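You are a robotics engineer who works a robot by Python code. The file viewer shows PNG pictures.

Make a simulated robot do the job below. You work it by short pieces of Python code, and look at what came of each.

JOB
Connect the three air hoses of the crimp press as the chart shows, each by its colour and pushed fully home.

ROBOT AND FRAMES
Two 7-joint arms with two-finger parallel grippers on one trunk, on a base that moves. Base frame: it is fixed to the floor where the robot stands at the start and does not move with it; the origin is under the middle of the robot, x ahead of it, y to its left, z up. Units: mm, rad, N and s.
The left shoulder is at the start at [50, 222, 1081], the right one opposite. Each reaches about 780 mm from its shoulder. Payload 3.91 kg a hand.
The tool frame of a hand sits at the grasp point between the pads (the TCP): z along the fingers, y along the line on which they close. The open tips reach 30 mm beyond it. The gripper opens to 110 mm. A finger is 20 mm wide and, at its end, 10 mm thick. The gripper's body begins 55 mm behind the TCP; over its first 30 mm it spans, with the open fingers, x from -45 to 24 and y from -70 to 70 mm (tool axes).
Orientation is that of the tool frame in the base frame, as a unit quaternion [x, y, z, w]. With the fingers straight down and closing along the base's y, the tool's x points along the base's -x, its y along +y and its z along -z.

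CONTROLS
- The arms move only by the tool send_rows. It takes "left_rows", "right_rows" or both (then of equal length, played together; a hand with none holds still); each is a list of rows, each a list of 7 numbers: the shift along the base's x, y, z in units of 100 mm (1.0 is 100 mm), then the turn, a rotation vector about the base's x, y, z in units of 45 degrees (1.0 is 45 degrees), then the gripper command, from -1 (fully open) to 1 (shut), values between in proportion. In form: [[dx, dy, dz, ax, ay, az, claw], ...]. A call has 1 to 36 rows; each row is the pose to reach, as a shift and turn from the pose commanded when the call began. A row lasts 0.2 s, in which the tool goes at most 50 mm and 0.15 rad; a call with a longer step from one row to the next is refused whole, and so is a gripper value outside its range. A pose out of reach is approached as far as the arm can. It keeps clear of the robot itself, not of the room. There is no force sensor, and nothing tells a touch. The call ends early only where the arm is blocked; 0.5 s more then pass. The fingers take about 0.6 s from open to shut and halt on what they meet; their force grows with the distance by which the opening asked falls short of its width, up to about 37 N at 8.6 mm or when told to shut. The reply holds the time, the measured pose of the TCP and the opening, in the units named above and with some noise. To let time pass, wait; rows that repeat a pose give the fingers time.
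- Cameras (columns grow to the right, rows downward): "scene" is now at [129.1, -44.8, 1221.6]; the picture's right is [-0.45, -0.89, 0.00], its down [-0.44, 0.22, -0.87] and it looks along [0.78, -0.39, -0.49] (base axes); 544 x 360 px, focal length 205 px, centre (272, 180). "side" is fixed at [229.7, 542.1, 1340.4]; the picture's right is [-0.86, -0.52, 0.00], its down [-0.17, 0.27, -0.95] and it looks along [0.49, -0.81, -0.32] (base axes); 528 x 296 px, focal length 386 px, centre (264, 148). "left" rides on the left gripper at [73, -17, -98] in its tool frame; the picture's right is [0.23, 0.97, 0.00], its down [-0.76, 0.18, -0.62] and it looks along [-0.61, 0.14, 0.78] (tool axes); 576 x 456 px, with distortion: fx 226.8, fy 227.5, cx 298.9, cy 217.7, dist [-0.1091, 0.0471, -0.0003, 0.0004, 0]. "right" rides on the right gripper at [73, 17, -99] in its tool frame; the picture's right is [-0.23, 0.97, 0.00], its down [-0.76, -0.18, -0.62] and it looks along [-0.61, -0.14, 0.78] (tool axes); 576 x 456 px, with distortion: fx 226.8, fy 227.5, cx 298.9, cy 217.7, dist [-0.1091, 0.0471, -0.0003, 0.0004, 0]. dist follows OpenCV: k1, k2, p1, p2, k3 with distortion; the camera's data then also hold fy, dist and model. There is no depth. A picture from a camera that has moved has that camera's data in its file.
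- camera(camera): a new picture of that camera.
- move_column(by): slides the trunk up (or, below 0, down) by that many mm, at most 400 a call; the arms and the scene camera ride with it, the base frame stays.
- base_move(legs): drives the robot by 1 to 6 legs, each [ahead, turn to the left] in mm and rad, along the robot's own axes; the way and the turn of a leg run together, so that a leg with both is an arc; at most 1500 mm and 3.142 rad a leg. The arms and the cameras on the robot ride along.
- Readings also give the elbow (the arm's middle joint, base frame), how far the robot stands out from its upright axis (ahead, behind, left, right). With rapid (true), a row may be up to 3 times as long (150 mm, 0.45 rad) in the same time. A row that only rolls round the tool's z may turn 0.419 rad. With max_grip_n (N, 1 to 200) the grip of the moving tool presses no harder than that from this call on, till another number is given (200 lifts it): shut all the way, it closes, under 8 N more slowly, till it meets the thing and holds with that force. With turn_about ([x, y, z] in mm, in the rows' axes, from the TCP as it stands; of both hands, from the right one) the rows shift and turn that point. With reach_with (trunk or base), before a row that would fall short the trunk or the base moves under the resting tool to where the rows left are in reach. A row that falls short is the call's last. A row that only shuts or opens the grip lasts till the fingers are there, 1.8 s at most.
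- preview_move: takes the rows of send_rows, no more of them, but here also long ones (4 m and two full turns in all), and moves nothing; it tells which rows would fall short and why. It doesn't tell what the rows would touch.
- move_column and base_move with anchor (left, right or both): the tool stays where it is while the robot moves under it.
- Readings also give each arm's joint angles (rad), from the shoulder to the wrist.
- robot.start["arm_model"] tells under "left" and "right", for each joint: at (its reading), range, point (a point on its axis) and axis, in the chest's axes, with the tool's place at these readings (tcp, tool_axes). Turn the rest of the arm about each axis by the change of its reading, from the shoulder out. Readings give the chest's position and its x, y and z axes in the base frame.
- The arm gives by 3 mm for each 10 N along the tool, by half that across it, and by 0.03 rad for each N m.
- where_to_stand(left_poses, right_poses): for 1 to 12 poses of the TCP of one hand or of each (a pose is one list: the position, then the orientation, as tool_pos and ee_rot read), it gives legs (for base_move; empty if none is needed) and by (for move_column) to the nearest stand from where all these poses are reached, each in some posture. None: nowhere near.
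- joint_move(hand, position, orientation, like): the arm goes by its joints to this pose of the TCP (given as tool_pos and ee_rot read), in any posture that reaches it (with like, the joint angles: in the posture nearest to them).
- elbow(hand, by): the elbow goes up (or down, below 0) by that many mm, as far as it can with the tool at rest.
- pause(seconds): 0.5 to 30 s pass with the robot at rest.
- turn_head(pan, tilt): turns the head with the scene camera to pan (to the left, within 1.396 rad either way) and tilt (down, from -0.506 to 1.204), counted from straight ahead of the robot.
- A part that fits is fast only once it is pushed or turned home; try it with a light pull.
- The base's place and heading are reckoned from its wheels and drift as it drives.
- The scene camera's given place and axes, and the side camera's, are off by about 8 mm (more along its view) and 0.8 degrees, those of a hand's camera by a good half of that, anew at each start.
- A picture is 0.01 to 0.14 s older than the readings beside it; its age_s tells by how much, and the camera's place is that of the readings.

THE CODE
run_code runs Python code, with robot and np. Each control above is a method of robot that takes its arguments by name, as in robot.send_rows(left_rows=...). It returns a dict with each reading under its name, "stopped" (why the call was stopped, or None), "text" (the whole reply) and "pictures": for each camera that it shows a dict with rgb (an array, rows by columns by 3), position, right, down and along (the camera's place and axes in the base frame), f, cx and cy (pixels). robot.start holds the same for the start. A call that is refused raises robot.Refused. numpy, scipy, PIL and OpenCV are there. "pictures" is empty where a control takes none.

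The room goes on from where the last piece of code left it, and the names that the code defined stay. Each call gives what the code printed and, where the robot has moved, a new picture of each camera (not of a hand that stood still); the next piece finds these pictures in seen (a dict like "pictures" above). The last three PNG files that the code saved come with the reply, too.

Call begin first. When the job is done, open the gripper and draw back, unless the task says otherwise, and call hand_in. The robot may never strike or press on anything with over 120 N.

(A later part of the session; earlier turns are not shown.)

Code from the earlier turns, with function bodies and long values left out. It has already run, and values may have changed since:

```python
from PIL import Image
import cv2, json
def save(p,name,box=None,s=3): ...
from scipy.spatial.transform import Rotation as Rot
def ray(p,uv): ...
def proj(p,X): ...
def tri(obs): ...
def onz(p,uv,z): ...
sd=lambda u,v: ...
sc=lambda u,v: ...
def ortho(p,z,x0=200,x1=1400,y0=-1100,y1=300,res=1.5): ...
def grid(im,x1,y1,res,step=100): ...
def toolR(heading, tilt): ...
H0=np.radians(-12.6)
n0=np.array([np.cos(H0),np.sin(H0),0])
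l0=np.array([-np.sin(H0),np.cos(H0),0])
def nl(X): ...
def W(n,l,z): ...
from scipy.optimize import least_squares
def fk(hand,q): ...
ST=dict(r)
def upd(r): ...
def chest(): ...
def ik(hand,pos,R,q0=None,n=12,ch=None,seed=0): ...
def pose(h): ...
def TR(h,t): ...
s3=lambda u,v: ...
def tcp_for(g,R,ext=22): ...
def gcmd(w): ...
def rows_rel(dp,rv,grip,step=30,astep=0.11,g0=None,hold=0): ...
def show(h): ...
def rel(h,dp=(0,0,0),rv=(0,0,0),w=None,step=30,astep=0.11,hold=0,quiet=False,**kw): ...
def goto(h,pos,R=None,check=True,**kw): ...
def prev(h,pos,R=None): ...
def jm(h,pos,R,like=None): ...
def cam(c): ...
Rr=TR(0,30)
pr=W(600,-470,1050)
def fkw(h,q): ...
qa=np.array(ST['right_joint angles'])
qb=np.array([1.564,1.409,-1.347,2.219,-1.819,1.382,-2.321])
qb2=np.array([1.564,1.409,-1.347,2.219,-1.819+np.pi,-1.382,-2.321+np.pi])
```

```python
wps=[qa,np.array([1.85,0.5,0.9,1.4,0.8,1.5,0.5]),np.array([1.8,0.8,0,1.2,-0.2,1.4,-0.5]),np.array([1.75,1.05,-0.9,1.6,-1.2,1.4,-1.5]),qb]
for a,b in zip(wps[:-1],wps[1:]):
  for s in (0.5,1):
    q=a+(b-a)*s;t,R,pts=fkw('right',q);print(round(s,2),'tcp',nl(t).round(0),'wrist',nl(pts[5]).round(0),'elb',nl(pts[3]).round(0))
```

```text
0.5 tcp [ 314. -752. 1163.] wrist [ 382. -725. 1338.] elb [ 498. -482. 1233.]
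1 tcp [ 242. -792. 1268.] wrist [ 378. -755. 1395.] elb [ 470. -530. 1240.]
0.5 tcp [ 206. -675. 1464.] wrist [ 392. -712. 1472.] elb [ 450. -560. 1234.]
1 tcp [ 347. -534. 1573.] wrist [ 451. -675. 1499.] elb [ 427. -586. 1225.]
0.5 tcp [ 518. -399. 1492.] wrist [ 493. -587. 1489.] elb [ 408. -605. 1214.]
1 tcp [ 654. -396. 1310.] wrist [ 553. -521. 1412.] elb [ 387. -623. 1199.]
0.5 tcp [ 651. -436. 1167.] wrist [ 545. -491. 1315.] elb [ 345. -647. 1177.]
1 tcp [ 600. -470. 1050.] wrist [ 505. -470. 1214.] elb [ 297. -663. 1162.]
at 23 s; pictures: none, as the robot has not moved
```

```python
for q in wps[1:]:
    t,R,_=fkw('right',q)
    try: r=jm('right',t,R,like=q)
    except robot.Refused as e: print(e);break
    if r['stopped']: break
def v(p,name,box=None,s=2):
    im=p['rgb'].copy()
    if box: im=im[box[1]:box[3],box[0]:box[2]]
    im=cv2.resize(im,None,fx=s,fy=s,interpolation=cv2.INTER_CUBIC)
    Image.fromarray(im[::-1,::-1]).save(name)
```

```text
right nl [ 241.2 -791.  1268.1] head 22.3 tilt -48.2 roll 7.9 w 110.3 q [1.87 0.48 0.92 1.4  0.76 1.48 0.52] elb [ 473. -525. 1246.] stopped None t 24.6
right nl [ 348.5 -533.5 1572.4] head -69.5 tilt -114.0 roll 32.9 w 110.3 q [ 1.78  0.78  0.03  1.21 -0.22  1.4  -0.49] elb [ 430. -583. 1222.] stopped None t 26.8
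right nl [ 653.9 -397.5 1311.4] head -63.3 tilt -33.1 roll 55.1 w 110.3 q [ 1.74  1.04 -0.88  1.59 -1.21  1.42 -1.49] elb [ 389. -621. 1193.] stopped None t 28.9
right nl [ 599.1 -469.5 1050.1] head 0.1 tilt 30.1 roll 0.0 w 110.3 q [ 1.44  1.41 -1.24  2.23 -1.85  1.38 -2.32] elb [ 296. -664. 1162.] stopped None t 30.6
at 31 s; pictures: scene, right, side
```

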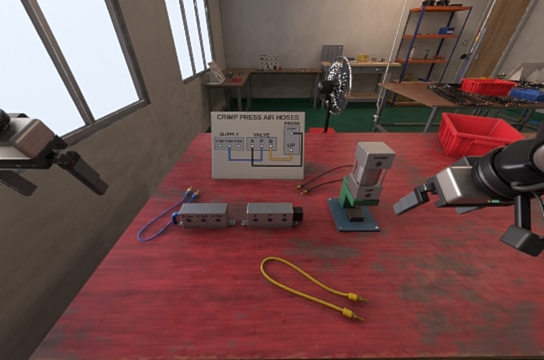

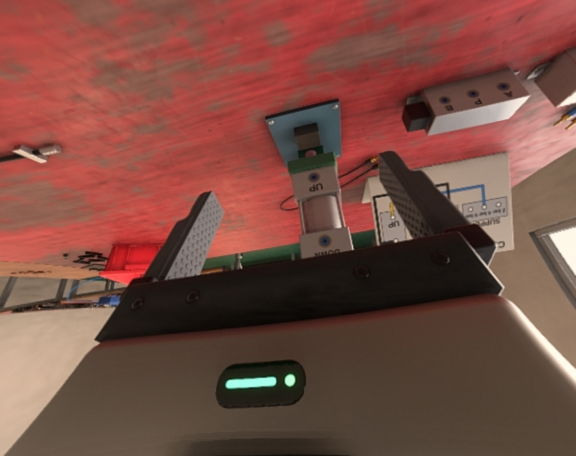

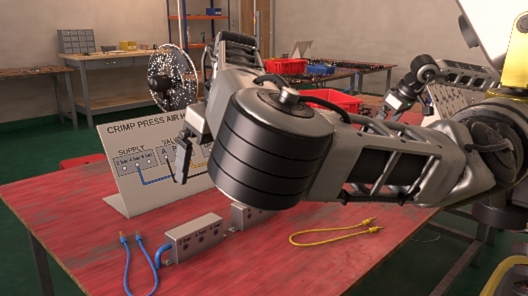

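```python
for i in range(4):
    p=cam('right');r=upd(robot.pause(seconds=0.5));print(p['position'],p['along'],r['right_tool_pos'],r['right_ee_rot'],r['right_joint angles'])
VIEWS=[]
def snap(h,tag=''):
    r=upd(robot.pause(seconds=0.5));p=dict(cam(h));p['tp'],p['tR']=pose(h);p['q']=np.array(ST[h+'_joint angles']);p['h']=h;p['tag']=tag;p['w']=ST[h+'_width'];p['chest']=chest()
    VIEWS.append(p);return p
snap('right','press0')
goto('right',W(710,-447,1030),TR(0,35));p=snap('right','press1');v(p,'a.png',(100,0,500,300),3)
goto('right',W(710,-447,930),TR(0,35));p=snap('right','press2');v(p,'b.png',(100,0,500,300),3)
goto('right',W(700,-170,880),TR(0,30));p=snap('right','valve1');v(p,'c.png',(100,0,500,300),3)
```

```text
[ 375.9 -548.4 1097.1] [ 0.864 -0.338 -0.374] [482.1, -589.0, 1050.3] [0.107, 0.96, -0.028, 0.258] [1.438, 1.407, -1.237, 2.224, -1.843, 1.382, -2.318]
[ 376.8 -548.3 1097.8] [ 0.863 -0.339 -0.375] [482.3, -589.0, 1050.4] [0.107, 0.96, -0.028, 0.258] [1.438, 1.407, -1.237, 2.224, -1.843, 1.382, -2.316]
[ 376.9 -548.3 1097.9] [ 0.863 -0.339 -0.374] [482.3, -589.0, 1050.4] [0.107, 0.96, -0.028, 0.258] [1.438, 1.407, -1.237, 2.224, -1.843, 1.382, -2.316]
[ 376.9 -548.2 1097.9] [ 0.863 -0.339 -0.374] [482.3, -589.0, 1050.4] [0.107, 0.96, -0.028, 0.258] [1.438, 1.407, -1.237, 2.224, -1.843, 1.382, -2.316]
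right nl [ 711.4 -446.3 1029.9] head 0.0 tilt 34.6 roll -0.2 w 110.3 q [ 1.39  1.08 -1.27  1.86 -2.04  1.29 -2.35] elb [ 387. -625. 1143.] stopped None t 34.4
right nl [ 708.9 -447.3  929.3] head -0.1 tilt 34.9 roll -0.2 w 110.3 q [ 1.19  1.08 -1.36  1.84 -2.24  1.07 -2.26] elb [ 378. -628. 1109.] stopped None t 36.1
right nl [ 699.3 -170.5  882. ] head -0.0 tilt 29.9 roll 0.4 w 110.3 q [ 1.18  0.29 -1.47  1.57 -2.45  1.4  -1.83] elb [ 498. -440. 1058.] stopped None t 39.0
at 39 s; pictures: scene, right, side, a.png, b.png, c.png
```

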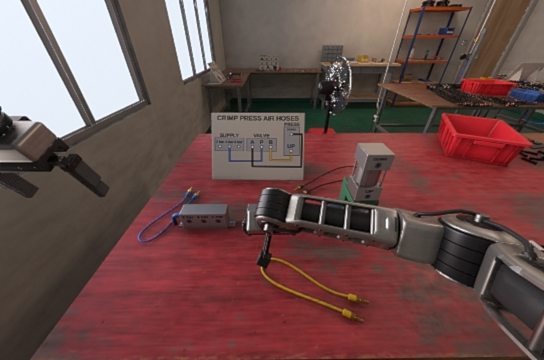

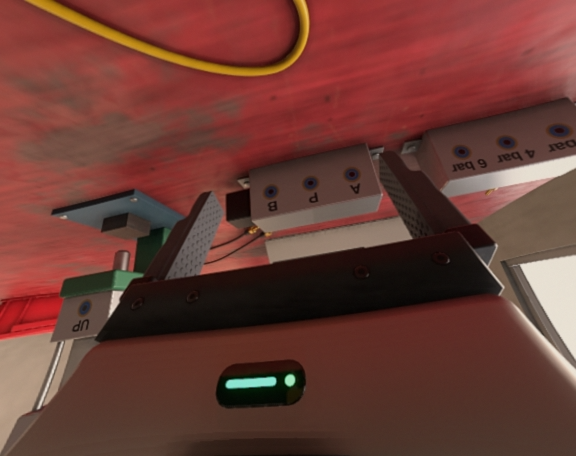

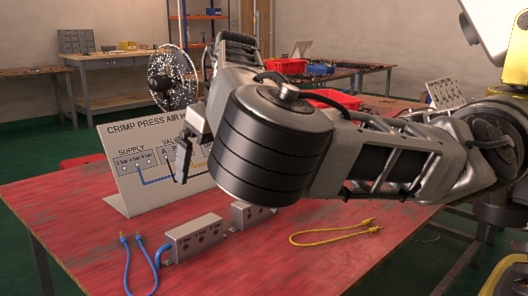

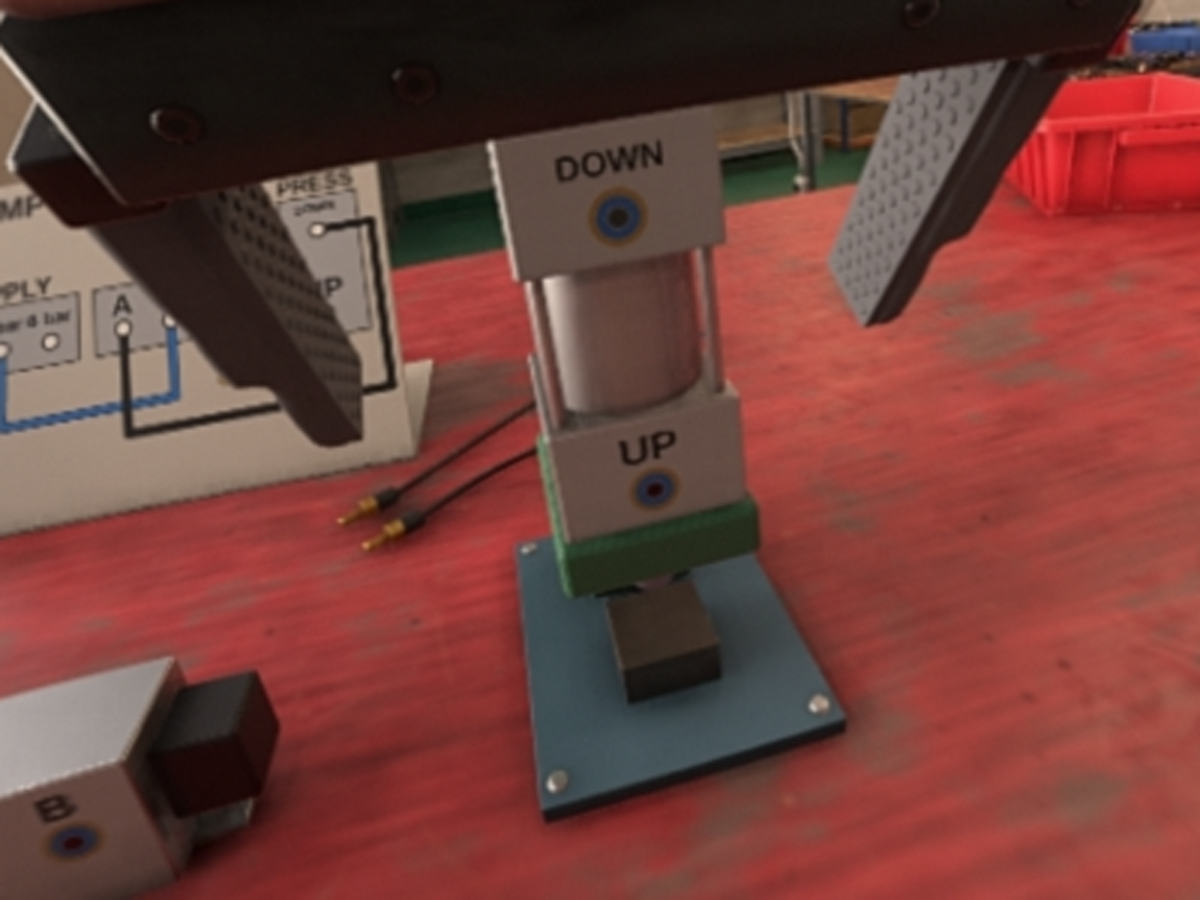

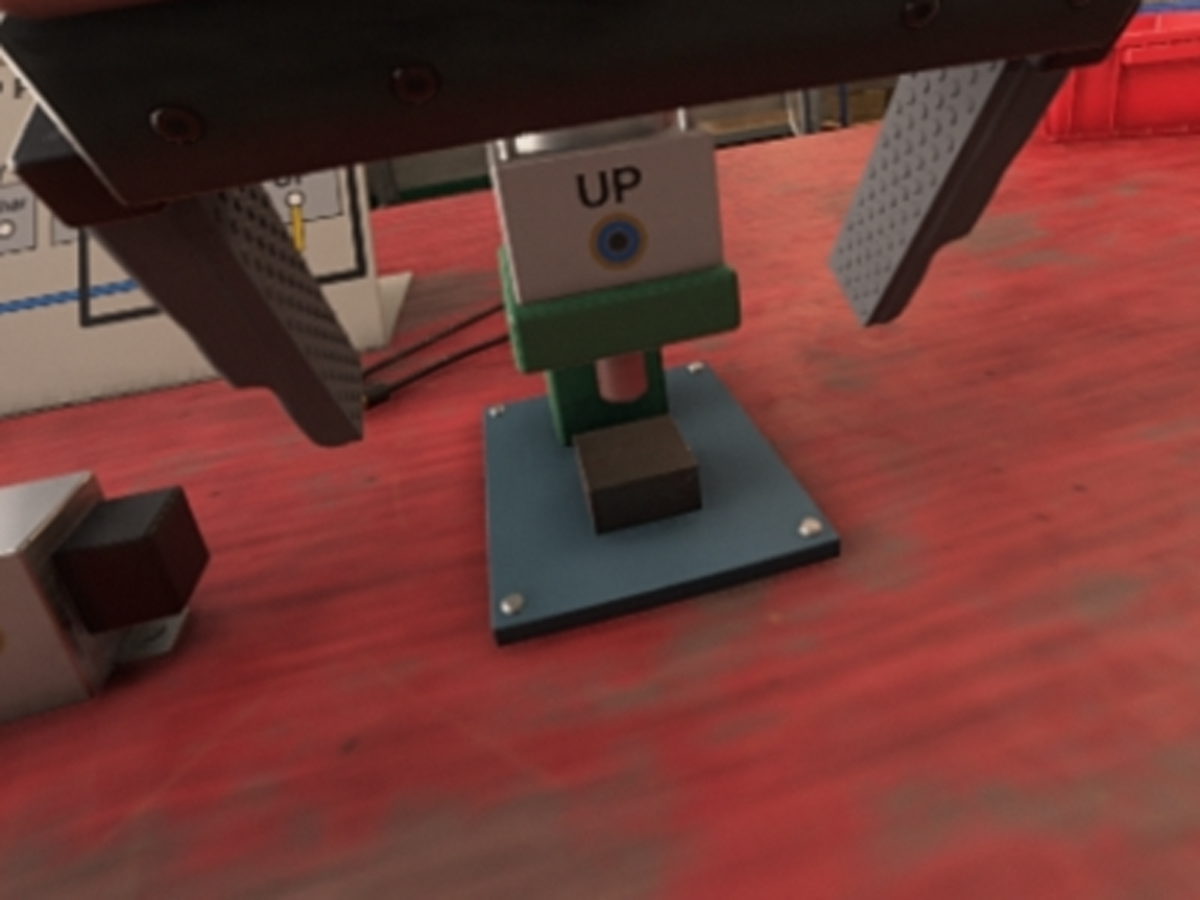

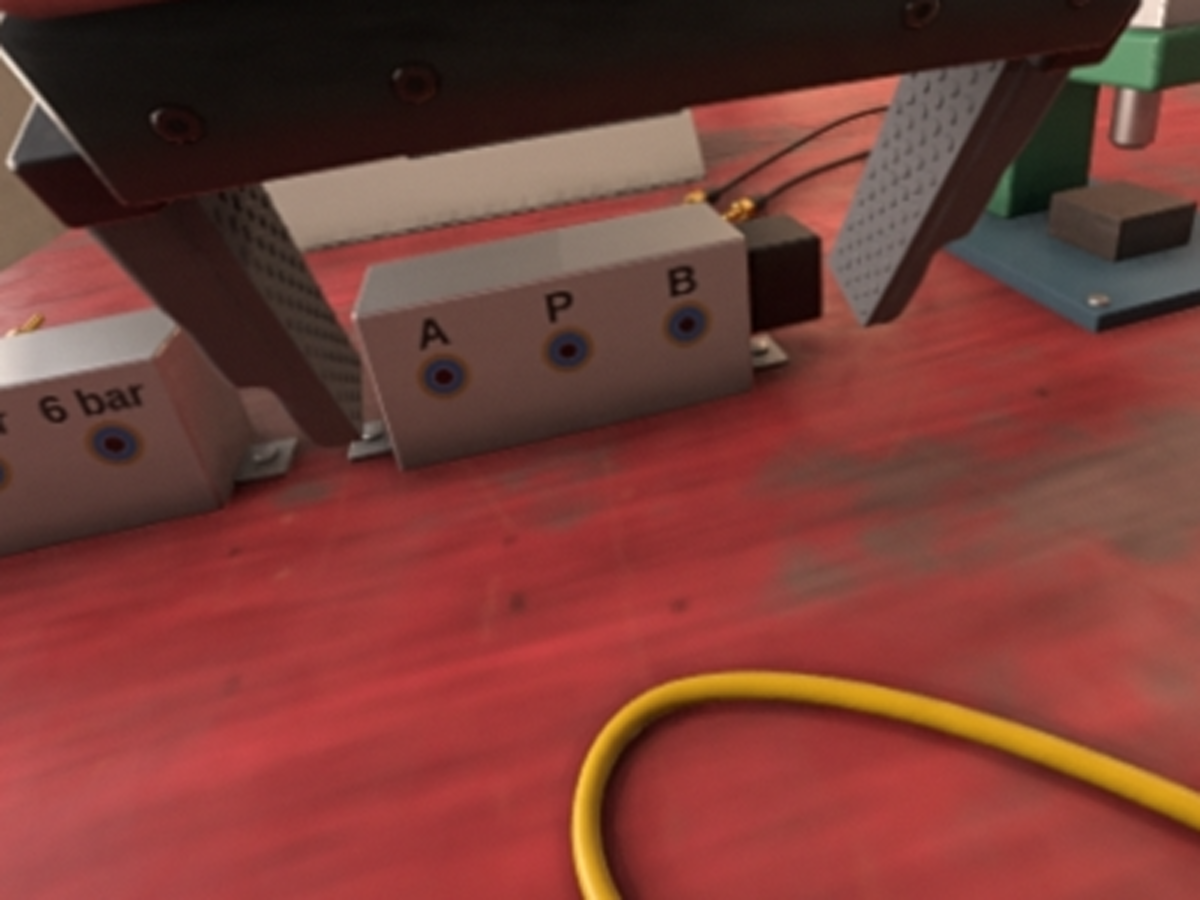

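```python
def TRr(h,t,roll=0,spin=0):
    R=TR(h,t);f=Rot.from_rotvec([0,0,H0+np.radians(h)]).apply([1,0,0])
    R=Rot.from_rotvec(f*np.radians(roll))*R
    return R*Rot.from_rotvec([0,0,np.radians(spin)])
plan=[(W(735,-150,870),TRr(0,20)),(W(730,-130,870),TRr(-30,30)),(W(710,-200,890),TRr(-15,10)),(W(700,-230,880),TRr(35,30)),(W(690,-250,900),TRr(10,45,25)),(W(690,-300,920),TRr(0,30,-25)),(W(690,-380,960),TRr(-35,35)),(W(700,-460,980),TRr(25,35)),(W(650,-330,1000),TRr(0,10))]
for i,(pp,RR) in enumerate(plan):
    r=goto('right',pp,RR)
    if r['stopped']: break
    snap('right','cal%d'%i)
ims=[p['rgb'][:300][::-1,::-1] for p in VIEWS[4:13]]
while len(ims)<9: ims.append(np.zeros_like(ims[0]))
Image.fromarray(np.vstack([np.hstack(ims[i*3:i*3+3]) for i in range(3)])).save('a.png')
```

```text
right nl [ 735.5 -151.2  867.2] head 0.3 tilt 20.1 roll -0.3 w 110.3 q [ 1.22  0.12 -1.43  1.18 -2.24  1.36 -2.06] elb [ 511. -386. 1065.] stopped None t 40.5
right nl [ 730.1 -128.   872.4] head -30.2 tilt 29.9 roll -0.2 w 110.3 q [ 1.21 -0.08 -1.48  1.04 -2.46  1.54 -1.47] elb [ 505. -332. 1068.] stopped None t 42.5
right nl [ 711.6 -201.1  889.1] head -15.1 tilt 10.2 roll 0.4 w 110.3 q [ 1.21  0.24 -1.32  1.3  -2.12  1.56 -1.88] elb [ 506. -426. 1072.] stopped None t 44.4
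right nl [ 699.6 -230.4  877.8] head 34.9 tilt 29.9 roll 0.1 w 110.3 q [ 1.14  0.6  -1.41  1.69 -2.18  1.06 -2.62] elb [ 462. -524. 1060.] stopped None t 47.1
right nl [ 689.  -249.   899.6] head 10.2 tilt 47.9 roll 25.3 w 110.3 q [ 0.84  0.77 -1.16  1.92 -2.56  0.84 -1.93] elb [ 404. -568. 1019.] stopped None t 49.5
right nl [ 690.  -300.2  919.2] head 0.0 tilt 32.5 roll -25.3 w 110.3 q [ 1.25  0.5  -1.49  1.76 -2.5   1.75 -2.06] elb [ 488. -497. 1084.] stopped None t 52.3
right nl [ 691.4 -380.   959.7] head -35.3 tilt 35.1 roll 0.4 w 110.3 q [ 1.23  0.75 -1.32  1.88 -2.41  1.72 -1.52] elb [ 452. -561. 1095.] stopped None t 54.5
right nl [ 699.7 -461.2  979.2] head 25.1 tilt 35.3 roll -0.0 w 110.3 q [ 1.23  1.21 -1.25  1.8  -1.78  0.99 -2.99] elb [ 348. -648. 1130.] stopped None t 57.3
right nl [ 648.7 -331.   999.9] head 0.0 tilt 10.0 roll -0.0 w 110.3 q [ 1.42  0.76 -1.3   1.83 -1.79  1.67 -2.12] elb [ 456. -565. 1136.] stopped None t 59.6
at 60 s; pictures: scene, right, side, a.png
```

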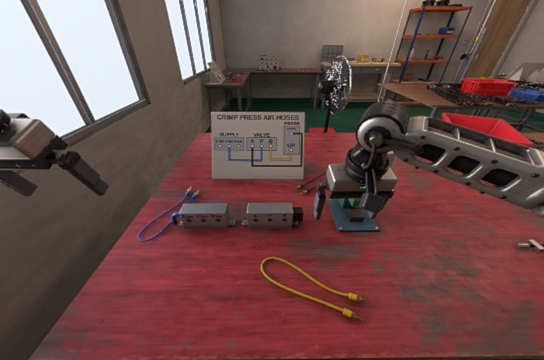

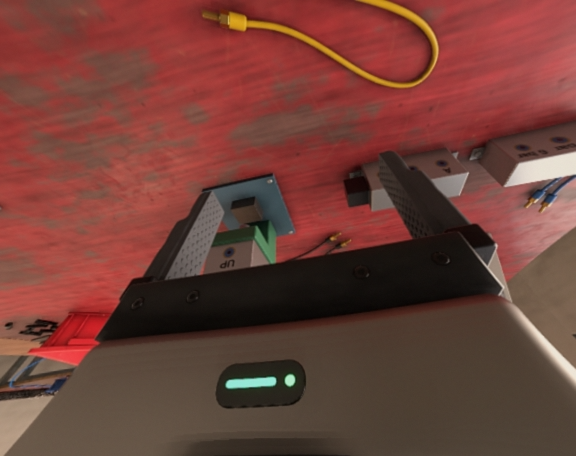

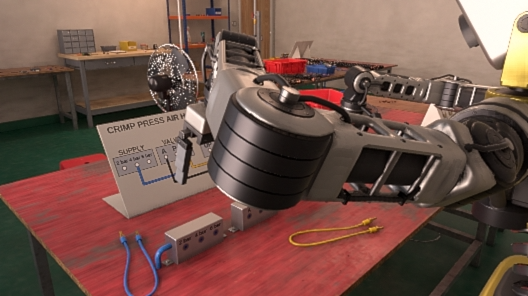

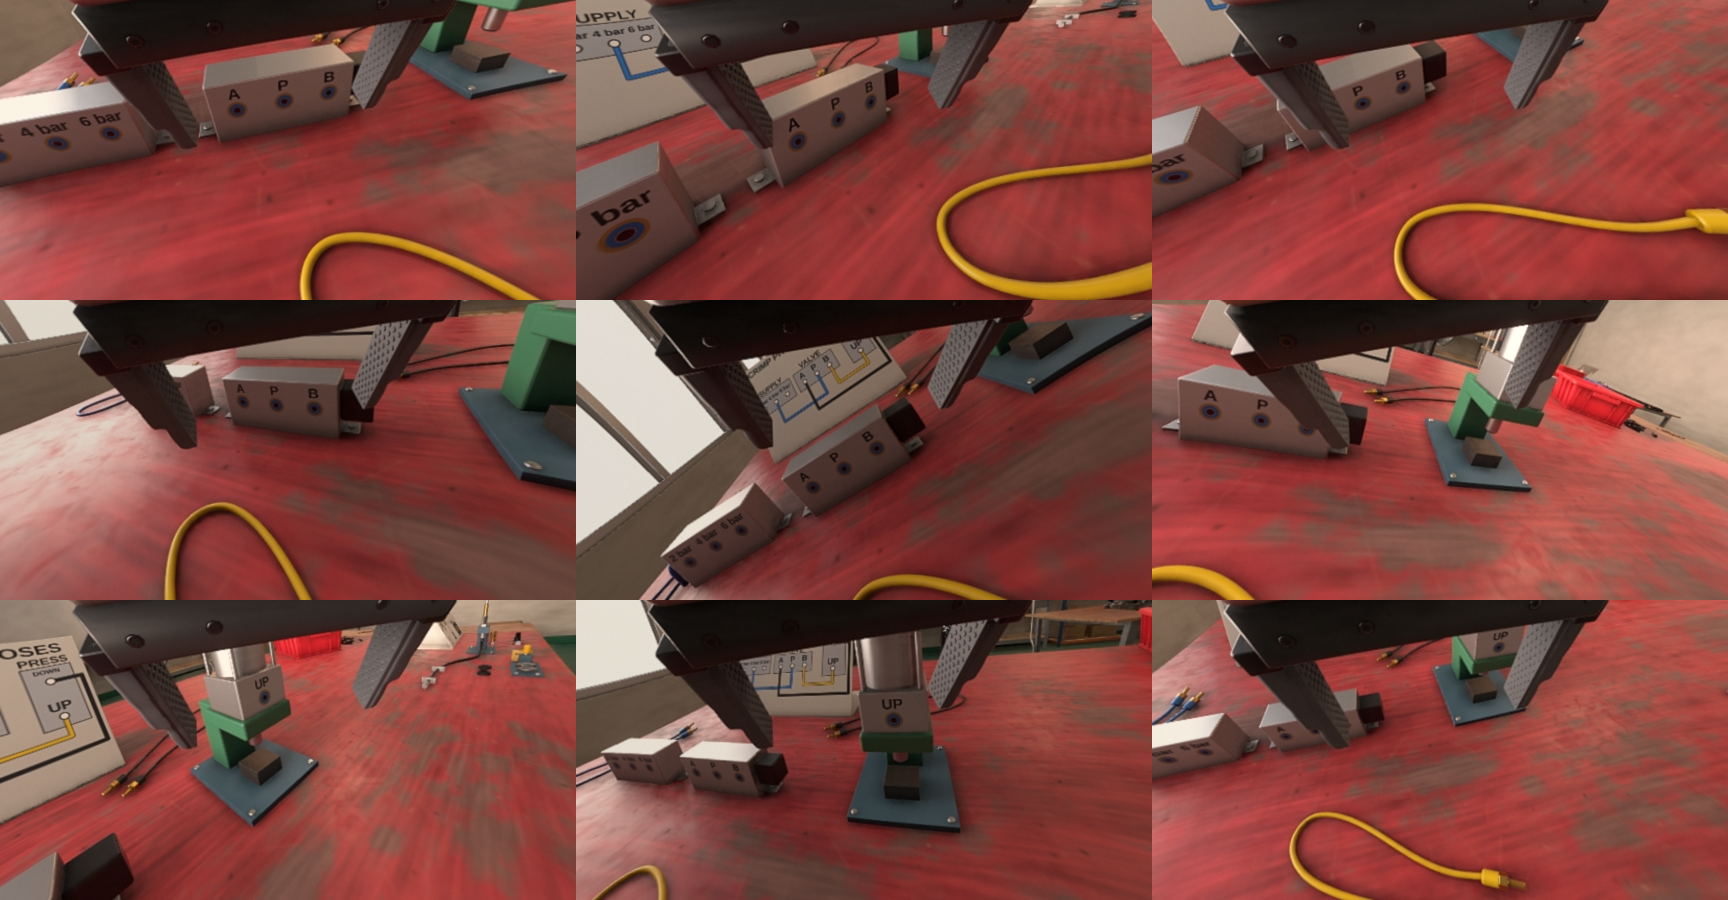

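```python
PORT={'2':W(805,123,808),'4':W(805,75,808),'6':W(805,27,808),'A':W(806,-96,808),'P':W(806,-144,808),'B':W(806,-192,808),'UP':W(812,-447,905),'DOWN':W(812,-447,1015)}
ez=np.array([0,0,1.])
def rect(p,C,a,b,half=25,res=0.25,half2=None):
    # picture on the plane through C; columns along a, rows along b
    t=np.arange(-half,half+1e-6,res);t2=t if half2 is None else np.arange(-half2,half2+1e-6,res)
    A_,B_=np.meshgrid(t,t2)
    X=C+A_.ravel()[:,None]*a+B_.ravel()[:,None]*b
    uv=proj(p,X).astype(np.float32);uv[((X-p['position'])@p['along'])<1]=-10
    return cv2.remap(p['rgb'],uv[:,0].reshape(A_.shape),uv[:,1].reshape(A_.shape),cv2.INTER_CUBIC)
def blue(im):
    f=im.astype(np.float32)+8;return np.log(f[...,2]/f[...,0])
t_=np.arange(-10,10.01,.25);rr=np.hypot(*np.meshgrid(t_,t_))
TM=cv2.GaussianBlur(np.where(rr<3.2,0.0,np.where(rr<7,1,np.where(rr<9.5,-.5,0))).astype(np.float32),(0,0),3)
def findport(p,C,half=24):
    im=rect(p,C,-l0,-ez,half);m=cv2.matchTemplate(blue(im),TM,cv2.TM_CCOEFF_NORMED)
    _,s,_,(x,y)=cv2.minMaxLoc(m);dx=dy=0
    if 0<x<m.shape[1]-1 and 0<y<m.shape[0]-1:
        dx=.5*(m[y,x-1]-m[y,x+1])/(m[y,x-1]-2*s+m[y,x+1]);dy=.5*(m[y-1,x]-m[y+1,x])/(m[y-1,x]-2*s+m[y+1,x])
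    cx,cy=x+dx+40,y+dy+40
    X=C-l0*(cx*.25-half)-ez*(cy*.25-half)
    return proj(p,X),s,im,(cx,cy),X
OBS=[];tiles=[]
for i,p in enumerate(VIEWS):
    for k,C in PORT.items():
        d=C-p['position']
        if d@p['along']<20 or np.linalg.norm(d)>420: continue
        uv=proj(p,C)
        if not(12<uv[0]<564 and 12<uv[1]<330): continue
        uv,s,im,c,X=findport(p,C)
        if s>0.7:
            OBS.append((i,k,uv,s));im=im.copy();cv2.circle(im,(int(c[0]*16),int(c[1]*16)),28*16,(0,255,0),1,cv2.LINE_AA,4);cv2.putText(im,f'{i} {k} {s:.2f}',(2,14),0,.5,(255,255,0),1);tiles.append(im)
def mosaic(tiles,nc):
    tiles=list(tiles)
    while len(tiles)%nc: tiles.append(np.zeros_like(tiles[0]))
    return np.vstack([np.hstack(tiles[i:i+nc]) for i in range(0,len(tiles),nc)])
Image.fromarray(mosaic(tiles,8)).save('a.png');print(len(OBS))
```

```text
5
at 60 s; pictures: a.png
```

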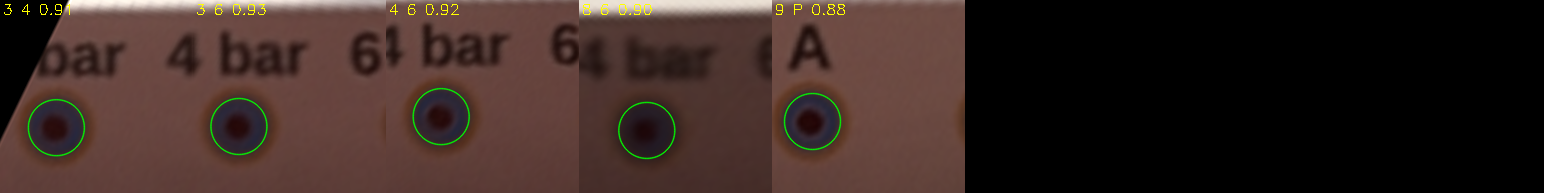

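```python
man={4:{'A':(237,110),'P':(284,101),'B':(328,92),'6':(110,133),'4':(58,143)},5:{'A':(797,141),'P':(838,119),'B':(870,102),'6':(624,235)},6:{'P':(1362,103),'B':(1403,88),'6':(1172,177)},
7:{'A':(241,401),'P':(276,404),'B':(314,408)},8:{'A':(813,487),'P':(843,468),'B':(876,448),'6':(741,530),'4':(715,546),'2':(690,562)},9:{'A':(1210,411),'P':(1261,420)},10:{'UP':(264,697)},11:{'UP':(893,720),'A':(696,773),'P':(716,775),'B':(739,777)},12:{'UP':(1498,647),'6':(1205,751)}}
M={}
for i,d in man.items():
    for k,(x,y) in d.items(): M[(i,k)]=np.array([575-x%576,299-y%300],float)
fl=lambda x,y:np.array([500-x/3-.5,300-y/3-.5])
M[(1,'DOWN')]=fl(618,217);M[(1,'UP')]=fl(655,489);M[(1,'B')]=fl(74,843);M[(2,'UP')]=fl(618,241)
M[(3,'A')]=fl(444,376);M[(3,'P')]=fl(568,350);M[(3,'B')]=fl(688,324);M[(3,'6')]=fl(115,443)
M[(0,'UP')]=np.array([313.,177]);M[(0,'DOWN')]=np.array([325.,241]);M[(0,'A')]=np.array([504.,86]);M[(0,'P')]=np.array([473.,93]);M[(0,'B')]=np.array([445.,100])
for k in PORT:
    o=[(VIEWS[i],uv) for (i,kk),uv in M.items() if kk==k]
    if len(o)>1:
        X,e=tri(o);print(k,nl(X),e)
print(VIEWS[3]['position'],VIEWS[3]['tp'],VIEWS[3]['tR'].inv().apply(VIEWS[3]['position']-VIEWS[3]['tp']))
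```

```text
4 [817.051  49.565 793.336] [0.411 0.411]
6 [815.338   1.321 794.729] [0.969 0.168 1.794 1.241 1.127 0.394]
A [ 814.561 -122.846  795.724] [0.619 0.668 3.588 0.504 1.451 3.112 0.823 1.045]
P [ 814.132 -170.851  796.255] [0.72  1.152 1.041 1.994 1.037 1.877 1.902 1.074 1.819]
B [ 814.359 -218.566  795.916] [1.531 1.187 1.453 2.448 1.12  1.838 2.892 0.895 0.728]
UP [ 811.351 -470.776  899.258] [1.764 1.291 2.338 0.805 0.279 0.731]
DOWN [ 803.573 -468.856 1011.254] [0.105 0.105]
[ 539.7 -279.1  928.8] [ 645.4 -319.   882.4] [ 73.694  16.345 -96.018]
at 60 s; pictures: none, as the robot has not moved
```

```python
def camR(p):
    Mx=np.stack([p['right'],p['down'],p['along']],1);return Rot.from_matrix(Mx)
for p in VIEWS:
    t,Rq,_=fk('right',p['q']);cc,A=p['chest']
    print(p['tR'].inv().apply(p['position']-p['tp']),(p['tR'].inv()*camR(p)).as_rotvec(),'fk-tp',nl(A@t+cc-p['tp']),nl(cc))
for k in PORT:
    o=[(VIEWS[i],uv) for (i,kk),uv in M.items() if kk==k]
    if len(o)>1: PORT[k]=tri(o)[0]
PORT['2']=PORT['4']+48*l0;PORT['DOWN']=PORT['UP']+110*ez
def onface(p,uv,C):
    o,d=ray(p,uv);return o+d*((C-o)@n0)/(d@n0)
OBS=[];tiles=[]
for (i,k),uv in sorted(M.items()):
    p=VIEWS[i];uv2,s,im,c,X=findport(p,onface(p,uv,PORT[k]),15)
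    if s>0.6:
        OBS.append((i,k,uv2,s));im=im.copy();cv2.circle(im,(int(c[0]*16),int(c[1]*16)),28*16,(0,255,0),1,cv2.LINE_AA,4);cv2.putText(im,f'{i} {k} {s:.2f}',(2,14),0,.5,(255,255,0),1);tiles.append(im)
Image.fromarray(mosaic(tiles,10)).save('a.png');print(len(OBS),len(M))
```

```text
[ 72.893  16.628 -96.961] [-0.477 -0.601  1.726] fk-tp [ 1.475 -0.275 -2.087] [ 182.094 -150.4   1163.3  ]
[ 73.656  15.808 -96.808] [-0.478 -0.603  1.724] fk-tp [ 1.596 -0.203 -1.322] [ 182.094 -150.4   1163.3  ]
[ 73.64   15.136 -96.983] [-0.478 -0.603  1.724] fk-tp [ 1.409  0.212 -1.518] [ 182.094 -150.4   1163.3  ]
[ 73.694  16.345 -96.018] [-0.48  -0.601  1.723] fk-tp [-0.56  -0.001 -1.108] [ 180.89  -150.054 1168.7  ]
[ 71.321  17.208 -98.131] [-0.476 -0.604  1.723] fk-tp [0.849 1.284 2.131] [ 180.89  -150.054 1168.7  ]
[ 73.01   16.273 -95.504] [-0.481 -0.603  1.726] fk-tp [-0.135  0.116 -1.95 ] [ 180.89  -150.054 1168.7  ]
[ 73.454  16.967 -96.709] [-0.477 -0.603  1.729] fk-tp [-1.467  0.355 -1.882] [ 180.445 -150.358 1164.8  ]
[ 74.528  18.258 -97.851] [-0.481 -0.602  1.724] fk-tp [-1.193  1.346  0.148] [ 180.445 -150.358 1164.8  ]
[ 72.922  16.123 -99.537] [-0.478 -0.602  1.726] fk-tp [-0.069  0.153  0.83 ] [ 181.041 -149.815 1164.8  ]
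[ 73.274  16.486 -97.694] [-0.477 -0.604  1.724] fk-tp [-0.695  0.503  0.311] [ 179.957 -150.467 1165.8  ]
[ 73.236  15.033 -97.949] [-0.48  -0.606  1.723] fk-tp [-0.935  0.273 -0.947] [ 181.453 -149.825 1163.7  ]
[ 72.803  15.541 -99.13 ] [-0.476 -0.601  1.725] fk-tp [ 0.201  0.464 -0.537] [ 181.453 -149.825 1163.7  ]
[ 72.114  17.098 -98.413] [-0.479 -0.602  1.724] fk-tp [0.418 1.15  0.216] [ 181.453 -149.825 1163.7  ]
43 43
at 60 s; pictures: a.png
```

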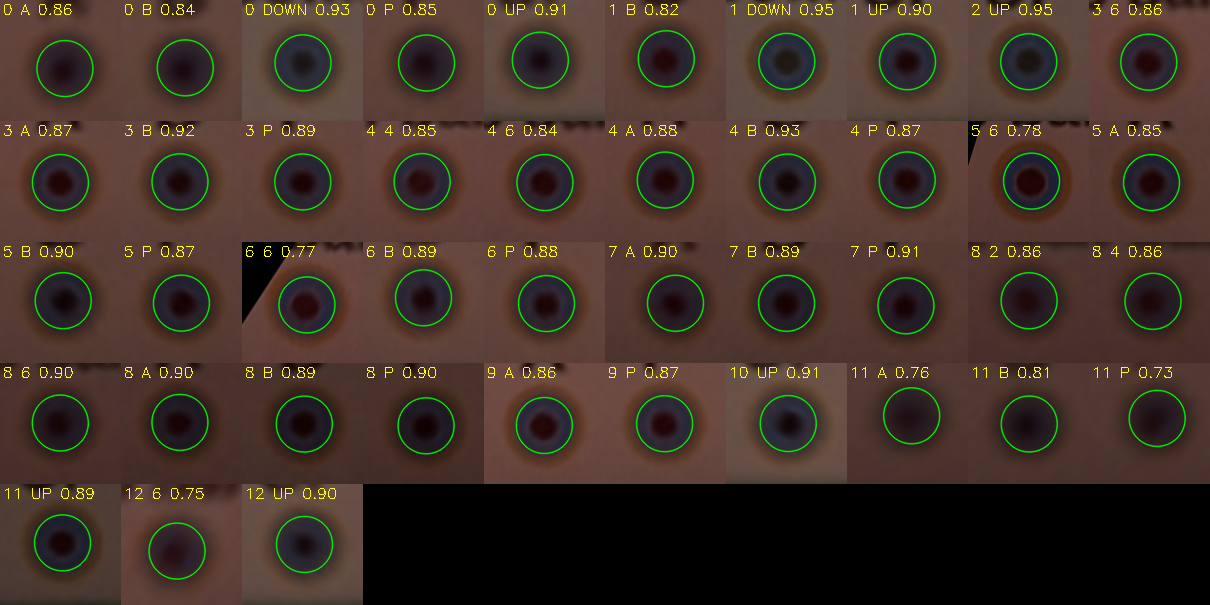

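```python
def corr(p,x,e=None):
    # x: mount error in camera axes (mm, rad)
    Rc=camR(p);pos=p['position']+Rc.apply(x[:3]);R2=Rc*Rot.from_rotvec(x[3:6])
    if e is not None: pos=pos+e[:3];R2=Rot.from_rotvec(e[3:6])*R2
    Mx=R2.as_matrix();q=dict(p);q.update(position=pos,right=Mx[:,0],down=Mx[:,1],along=Mx[:,2]);return q
KEYS=list(PORT)
def BA(views,obs,sp=0.7,sr=0.002,src='cam'):
    nv=len(views)
    def unpack(z): return z[:6],z[6:6+3*len(KEYS)].reshape(-1,3),z[6+3*len(KEYS):].reshape(nv,6)
    def f(z):
        x,Pp,E=unpack(z);cs=[corr(p,x,E[i]) for i,p in enumerate(views)]
        res=[(proj(cs[i],Pp[KEYS.index(k)])-uv)/0.2 for i,k,uv,s in obs]
        return np.concatenate(res+[x[:3]/5,x[3:]/0.009,(E[:,:3]/sp).ravel(),(E[:,3:]/sr).ravel(),((Pp-np.array([PORT[k] for k in KEYS]))/30).ravel()])
    z0=np.r_[np.zeros(6),np.concatenate([PORT[k] for k in KEYS]),np.zeros(6*nv)]
    o=least_squares(f,z0,x_scale='jac',loss='soft_l1',f_scale=2)
    x,Pp,E=unpack(o.x);C=np.linalg.inv(o.jac.T@o.jac)
    print('mount',x[:3],np.degrees(x[3:]),'sd',np.sqrt(np.diag(C))[:3],np.degrees(np.sqrt(np.diag(C))[3:6]),'px rms',0.2*np.sqrt(np.mean(o.fun[:2*len(obs)]**2)),'E rms',E[:,:3].std(0),E[:,3:].std(0))
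    for k,X in zip(KEYS,Pp): print(k,nl(X))
    return x,dict(zip(KEYS,Pp)),E
xr,PP,E=BA(VIEWS,OBS)
xr2,PP2,E2=BA(VIEWS,OBS,sp=0.05,sr=0.0002)
```

```text
mount [ 2.567 -0.217 -4.339] [-0.105 -0.14   0.595] sd [1.183 1.103 1.072] [0.137 0.166 0.122] px rms 0.030478469967423906 E rms [0.171 0.279 0.248] [0.001 0.    0.001]
2 [815.661 100.065 797.705]
4 [816.512  53.721 797.114]
6 [815.914   5.297 797.23 ]
A [ 813.982 -119.575  797.627]
P [ 813.361 -167.892  797.733]
B [ 812.748 -216.053  797.777]
UP [ 809.845 -468.536  900.149]
DOWN [ 809.074 -468.277 1010.583]
mount [ 2.66  -0.454 -4.481] [-0.175 -0.186  0.571] sd [0.349 0.372 0.339] [0.045 0.052 0.031] px rms 0.2708729587595949 E rms [0.019 0.046 0.029] [0. 0. 0.]
2 [815.842  99.885 797.541]
4 [815.89   52.54  797.418]
6 [815.762   5.02  797.431]
A [ 813.968 -119.81   797.66 ]
P [ 813.446 -168.044  797.792]
B [ 812.729 -216.16   797.865]
UP [ 809.862 -468.867  900.191]
DOWN [ 806.044 -467.693 1011.208]
at 60 s; pictures: none, as the robot has not moved
```

```python
MOUNT={'right':xr2.copy(),'left':np.zeros(6),'scene':np.zeros(6)}
PORT.update(PP2);PORT['DOWN']=PORT['UP']+110.3*ez
TC={'right':(np.array([73.1,16.6,-97.7]),Rot.concatenate([p['tR'].inv()*camR(p) for p in VIEWS]).mean())}
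def toolpose(p,h):
    t,Rc=TC[h];R=camR(p)*Rc.inv();return p['position']-R.apply(t),R
def C_(p,h=None):
    h=h or p['h'];q=corr(p,MOUNT[h]);q['h']=h
    if h in TC: q['T'],q['R']=toolpose(p,h)
    return q
def hp(im):
    g=im.astype(np.float32).sum(2);return cv2.GaussianBlur(g,(0,0),1.2)-cv2.GaussianBlur(g,(0,0),6)
def sweep(pa,pb,n,l,half=35,zs=np.arange(748,775,.5)):
    sc_=[]
    for z in zs:
        a=hp(rect(pa,W(n,l,z),-l0,-n0,half,.5));b=hp(rect(pb,W(n,l,z),-l0,-n0,half,.5));sc_.append(np.corrcoef(a.ravel(),b.ravel())[0,1])
    return zs[np.argmax(sc_)],round(max(sc_),2)
CV=[C_(p) for p in VIEWS]
for a,b,n,l in [(4,12,740,-190),(3,12,740,-190),(6,12,740,-250),(4,6,740,-190),(9,12,720,-330),(1,12,740,-420),(2,0,740,-480),(10,11,740,-450)]:
    print(a,b,sweep(CV[a],CV[b],n,l))
p=CV[3];im=cv2.resize(p['rgb'],None,fx=3,fy=3,interpolation=cv2.INTER_CUBIC)
def poly(im,p,X,s=3,col=(0,255,0),closed=False,off=(0,0)):
    uv=(np.atleast_2d(proj(p,np.array(X)))-off+.5)*s-.5
    cv2.polylines(im,[np.round(uv*16).astype(np.int32)],closed,col,1,cv2.LINE_AA,4)
for y in(-55.15,55.15):
    poly(im,p,p['T']+p['R'].apply([[10,y,-30],[10,y,30],[-10,y,30],[-10,y,-30]]))
Image.fromarray(im[400:900,450:1500][::-1,::-1]).save('a.png')
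```

```text
4 12 (np.float64(758.5), np.float64(0.91))
3 12 (np.float64(756.5), np.float64(0.92))
6 12 (np.float64(758.0), np.float64(0.87))
4 6 (np.float64(762.0), np.float64(0.94))
9 12 (np.float64(757.5), np.float64(0.9))
1 12 (np.float64(774.5), np.float64(0.17))
2 0 (np.float64(764.0), np.float64(0.9))
10 11 (np.float64(774.5), np.float64(0.3))
at 60 s; pictures: a.png
```

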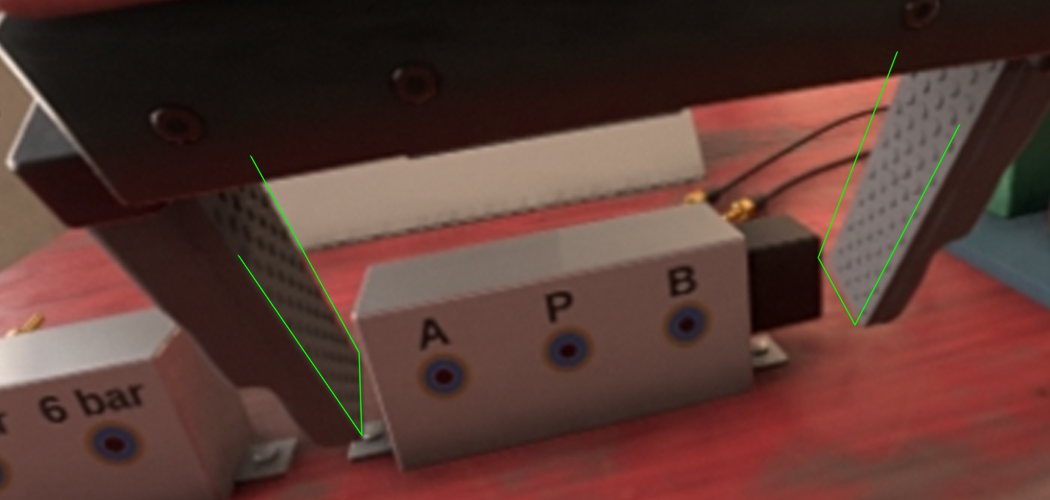

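```python
ZT=757.8
def top(p,n,l,z,half=100,res=0.25,step=20,half2=None,name=None):
    im=rect(p,W(n,l,z),-l0,-n0,half,res,half2).copy();h2=half2 or half
    for a in range(int(np.ceil((n-h2)/step))*step,int(n+h2)+1,step):
        y=int(round((n+h2-a)/res));cv2.line(im,(0,y),(12,y),(255,255,255),1);cv2.putText(im,str(a),(14,y+4),0,.4,(0,255,255),1)
        for b in range(int(np.ceil((l-half)/step))*step,int(l+half)+1,step):
            x=int(round((l+half-b)/res));cv2.circle(im,(x,y),1,(255,255,255),-1)
    for b in range(int(np.ceil((l-half)/step))*step,int(l+half)+1,step):
        x=int(round((l+half-b)/res));cv2.line(im,(x,0),(x,12),(255,255,255),1);cv2.putText(im,str(b),(x-16,24),0,.4,(0,255,255),1)
    if name: Image.fromarray(im).save(name)
    return im
top(CV[12],600,-280,ZT+7,200,.5,40,name='a.png')
prev('right',W(580,-340,880),TR(-104,30))
```

```text
every row is in reach
at 60 s; pictures: scene, side, a.png
```

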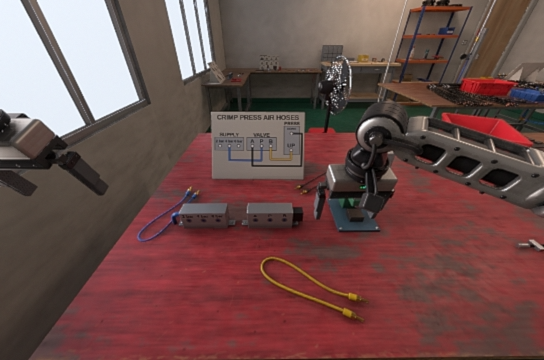

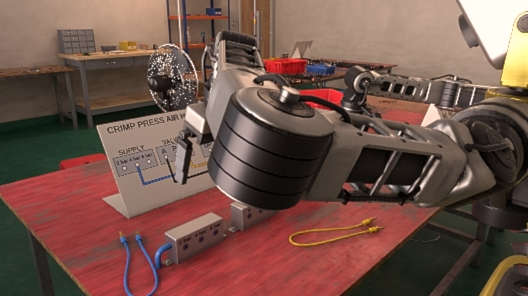

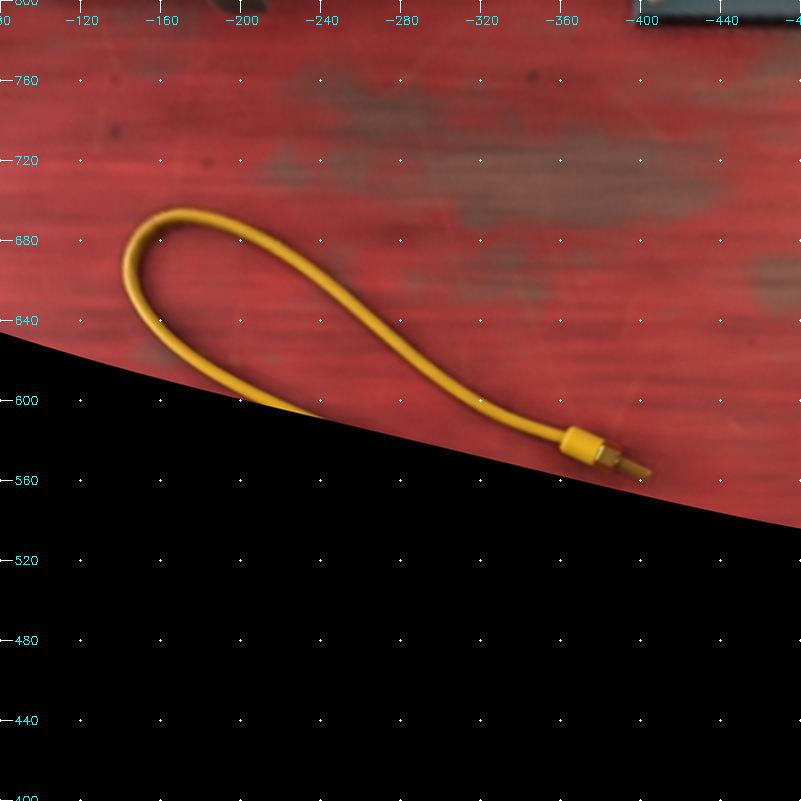

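```python
def here(h):
    p=C_(cam(h),h);return p
def go(h,pos,R=None,**kw):
    # move by the camera's (noise-free) pose
    p=here(h);rv=np.zeros(3) if R is None else (R*p['R'].inv()).as_rotvec()
    return rel(h,np.array(pos)-p['T'],rv,**kw)
go('right',W(600,-365,850),TR(-30,5),w=60);pa=C_(snap('right','y_side'));v(pa,'a.png',(150,0,450,250),4)
go('right',W(585,-350,835),TR(-113,25));pb=C_(snap('right','y_back'));v(pb,'b.png',(150,50,450,300),4)
Image.fromarray(np.hstack([top(q,555,-370,ZT+7.5,60,.2,20) for q in(pa,pb)])).save('c.png')
```

```text
right nl [ 600.2 -365.3  850.8] head -30.3 tilt 4.7 roll 0.4 w 60.5 q [ 1.1   0.87 -1.41  1.88 -2.    1.47 -1.6 ] elb [ 414. -585. 1078.] stopped None t 61.7
right nl [ 584.  -350.9  835.5] head -113.3 tilt 24.7 roll 0.2 w 60.5 q [ 1.24  0.58 -1.64  1.65 -1.9   1.78 -0.05] elb [ 476. -521. 1077.] stopped None t 65.4
at 66 s; pictures: scene, right, side, a.png, b.png, c.png
```

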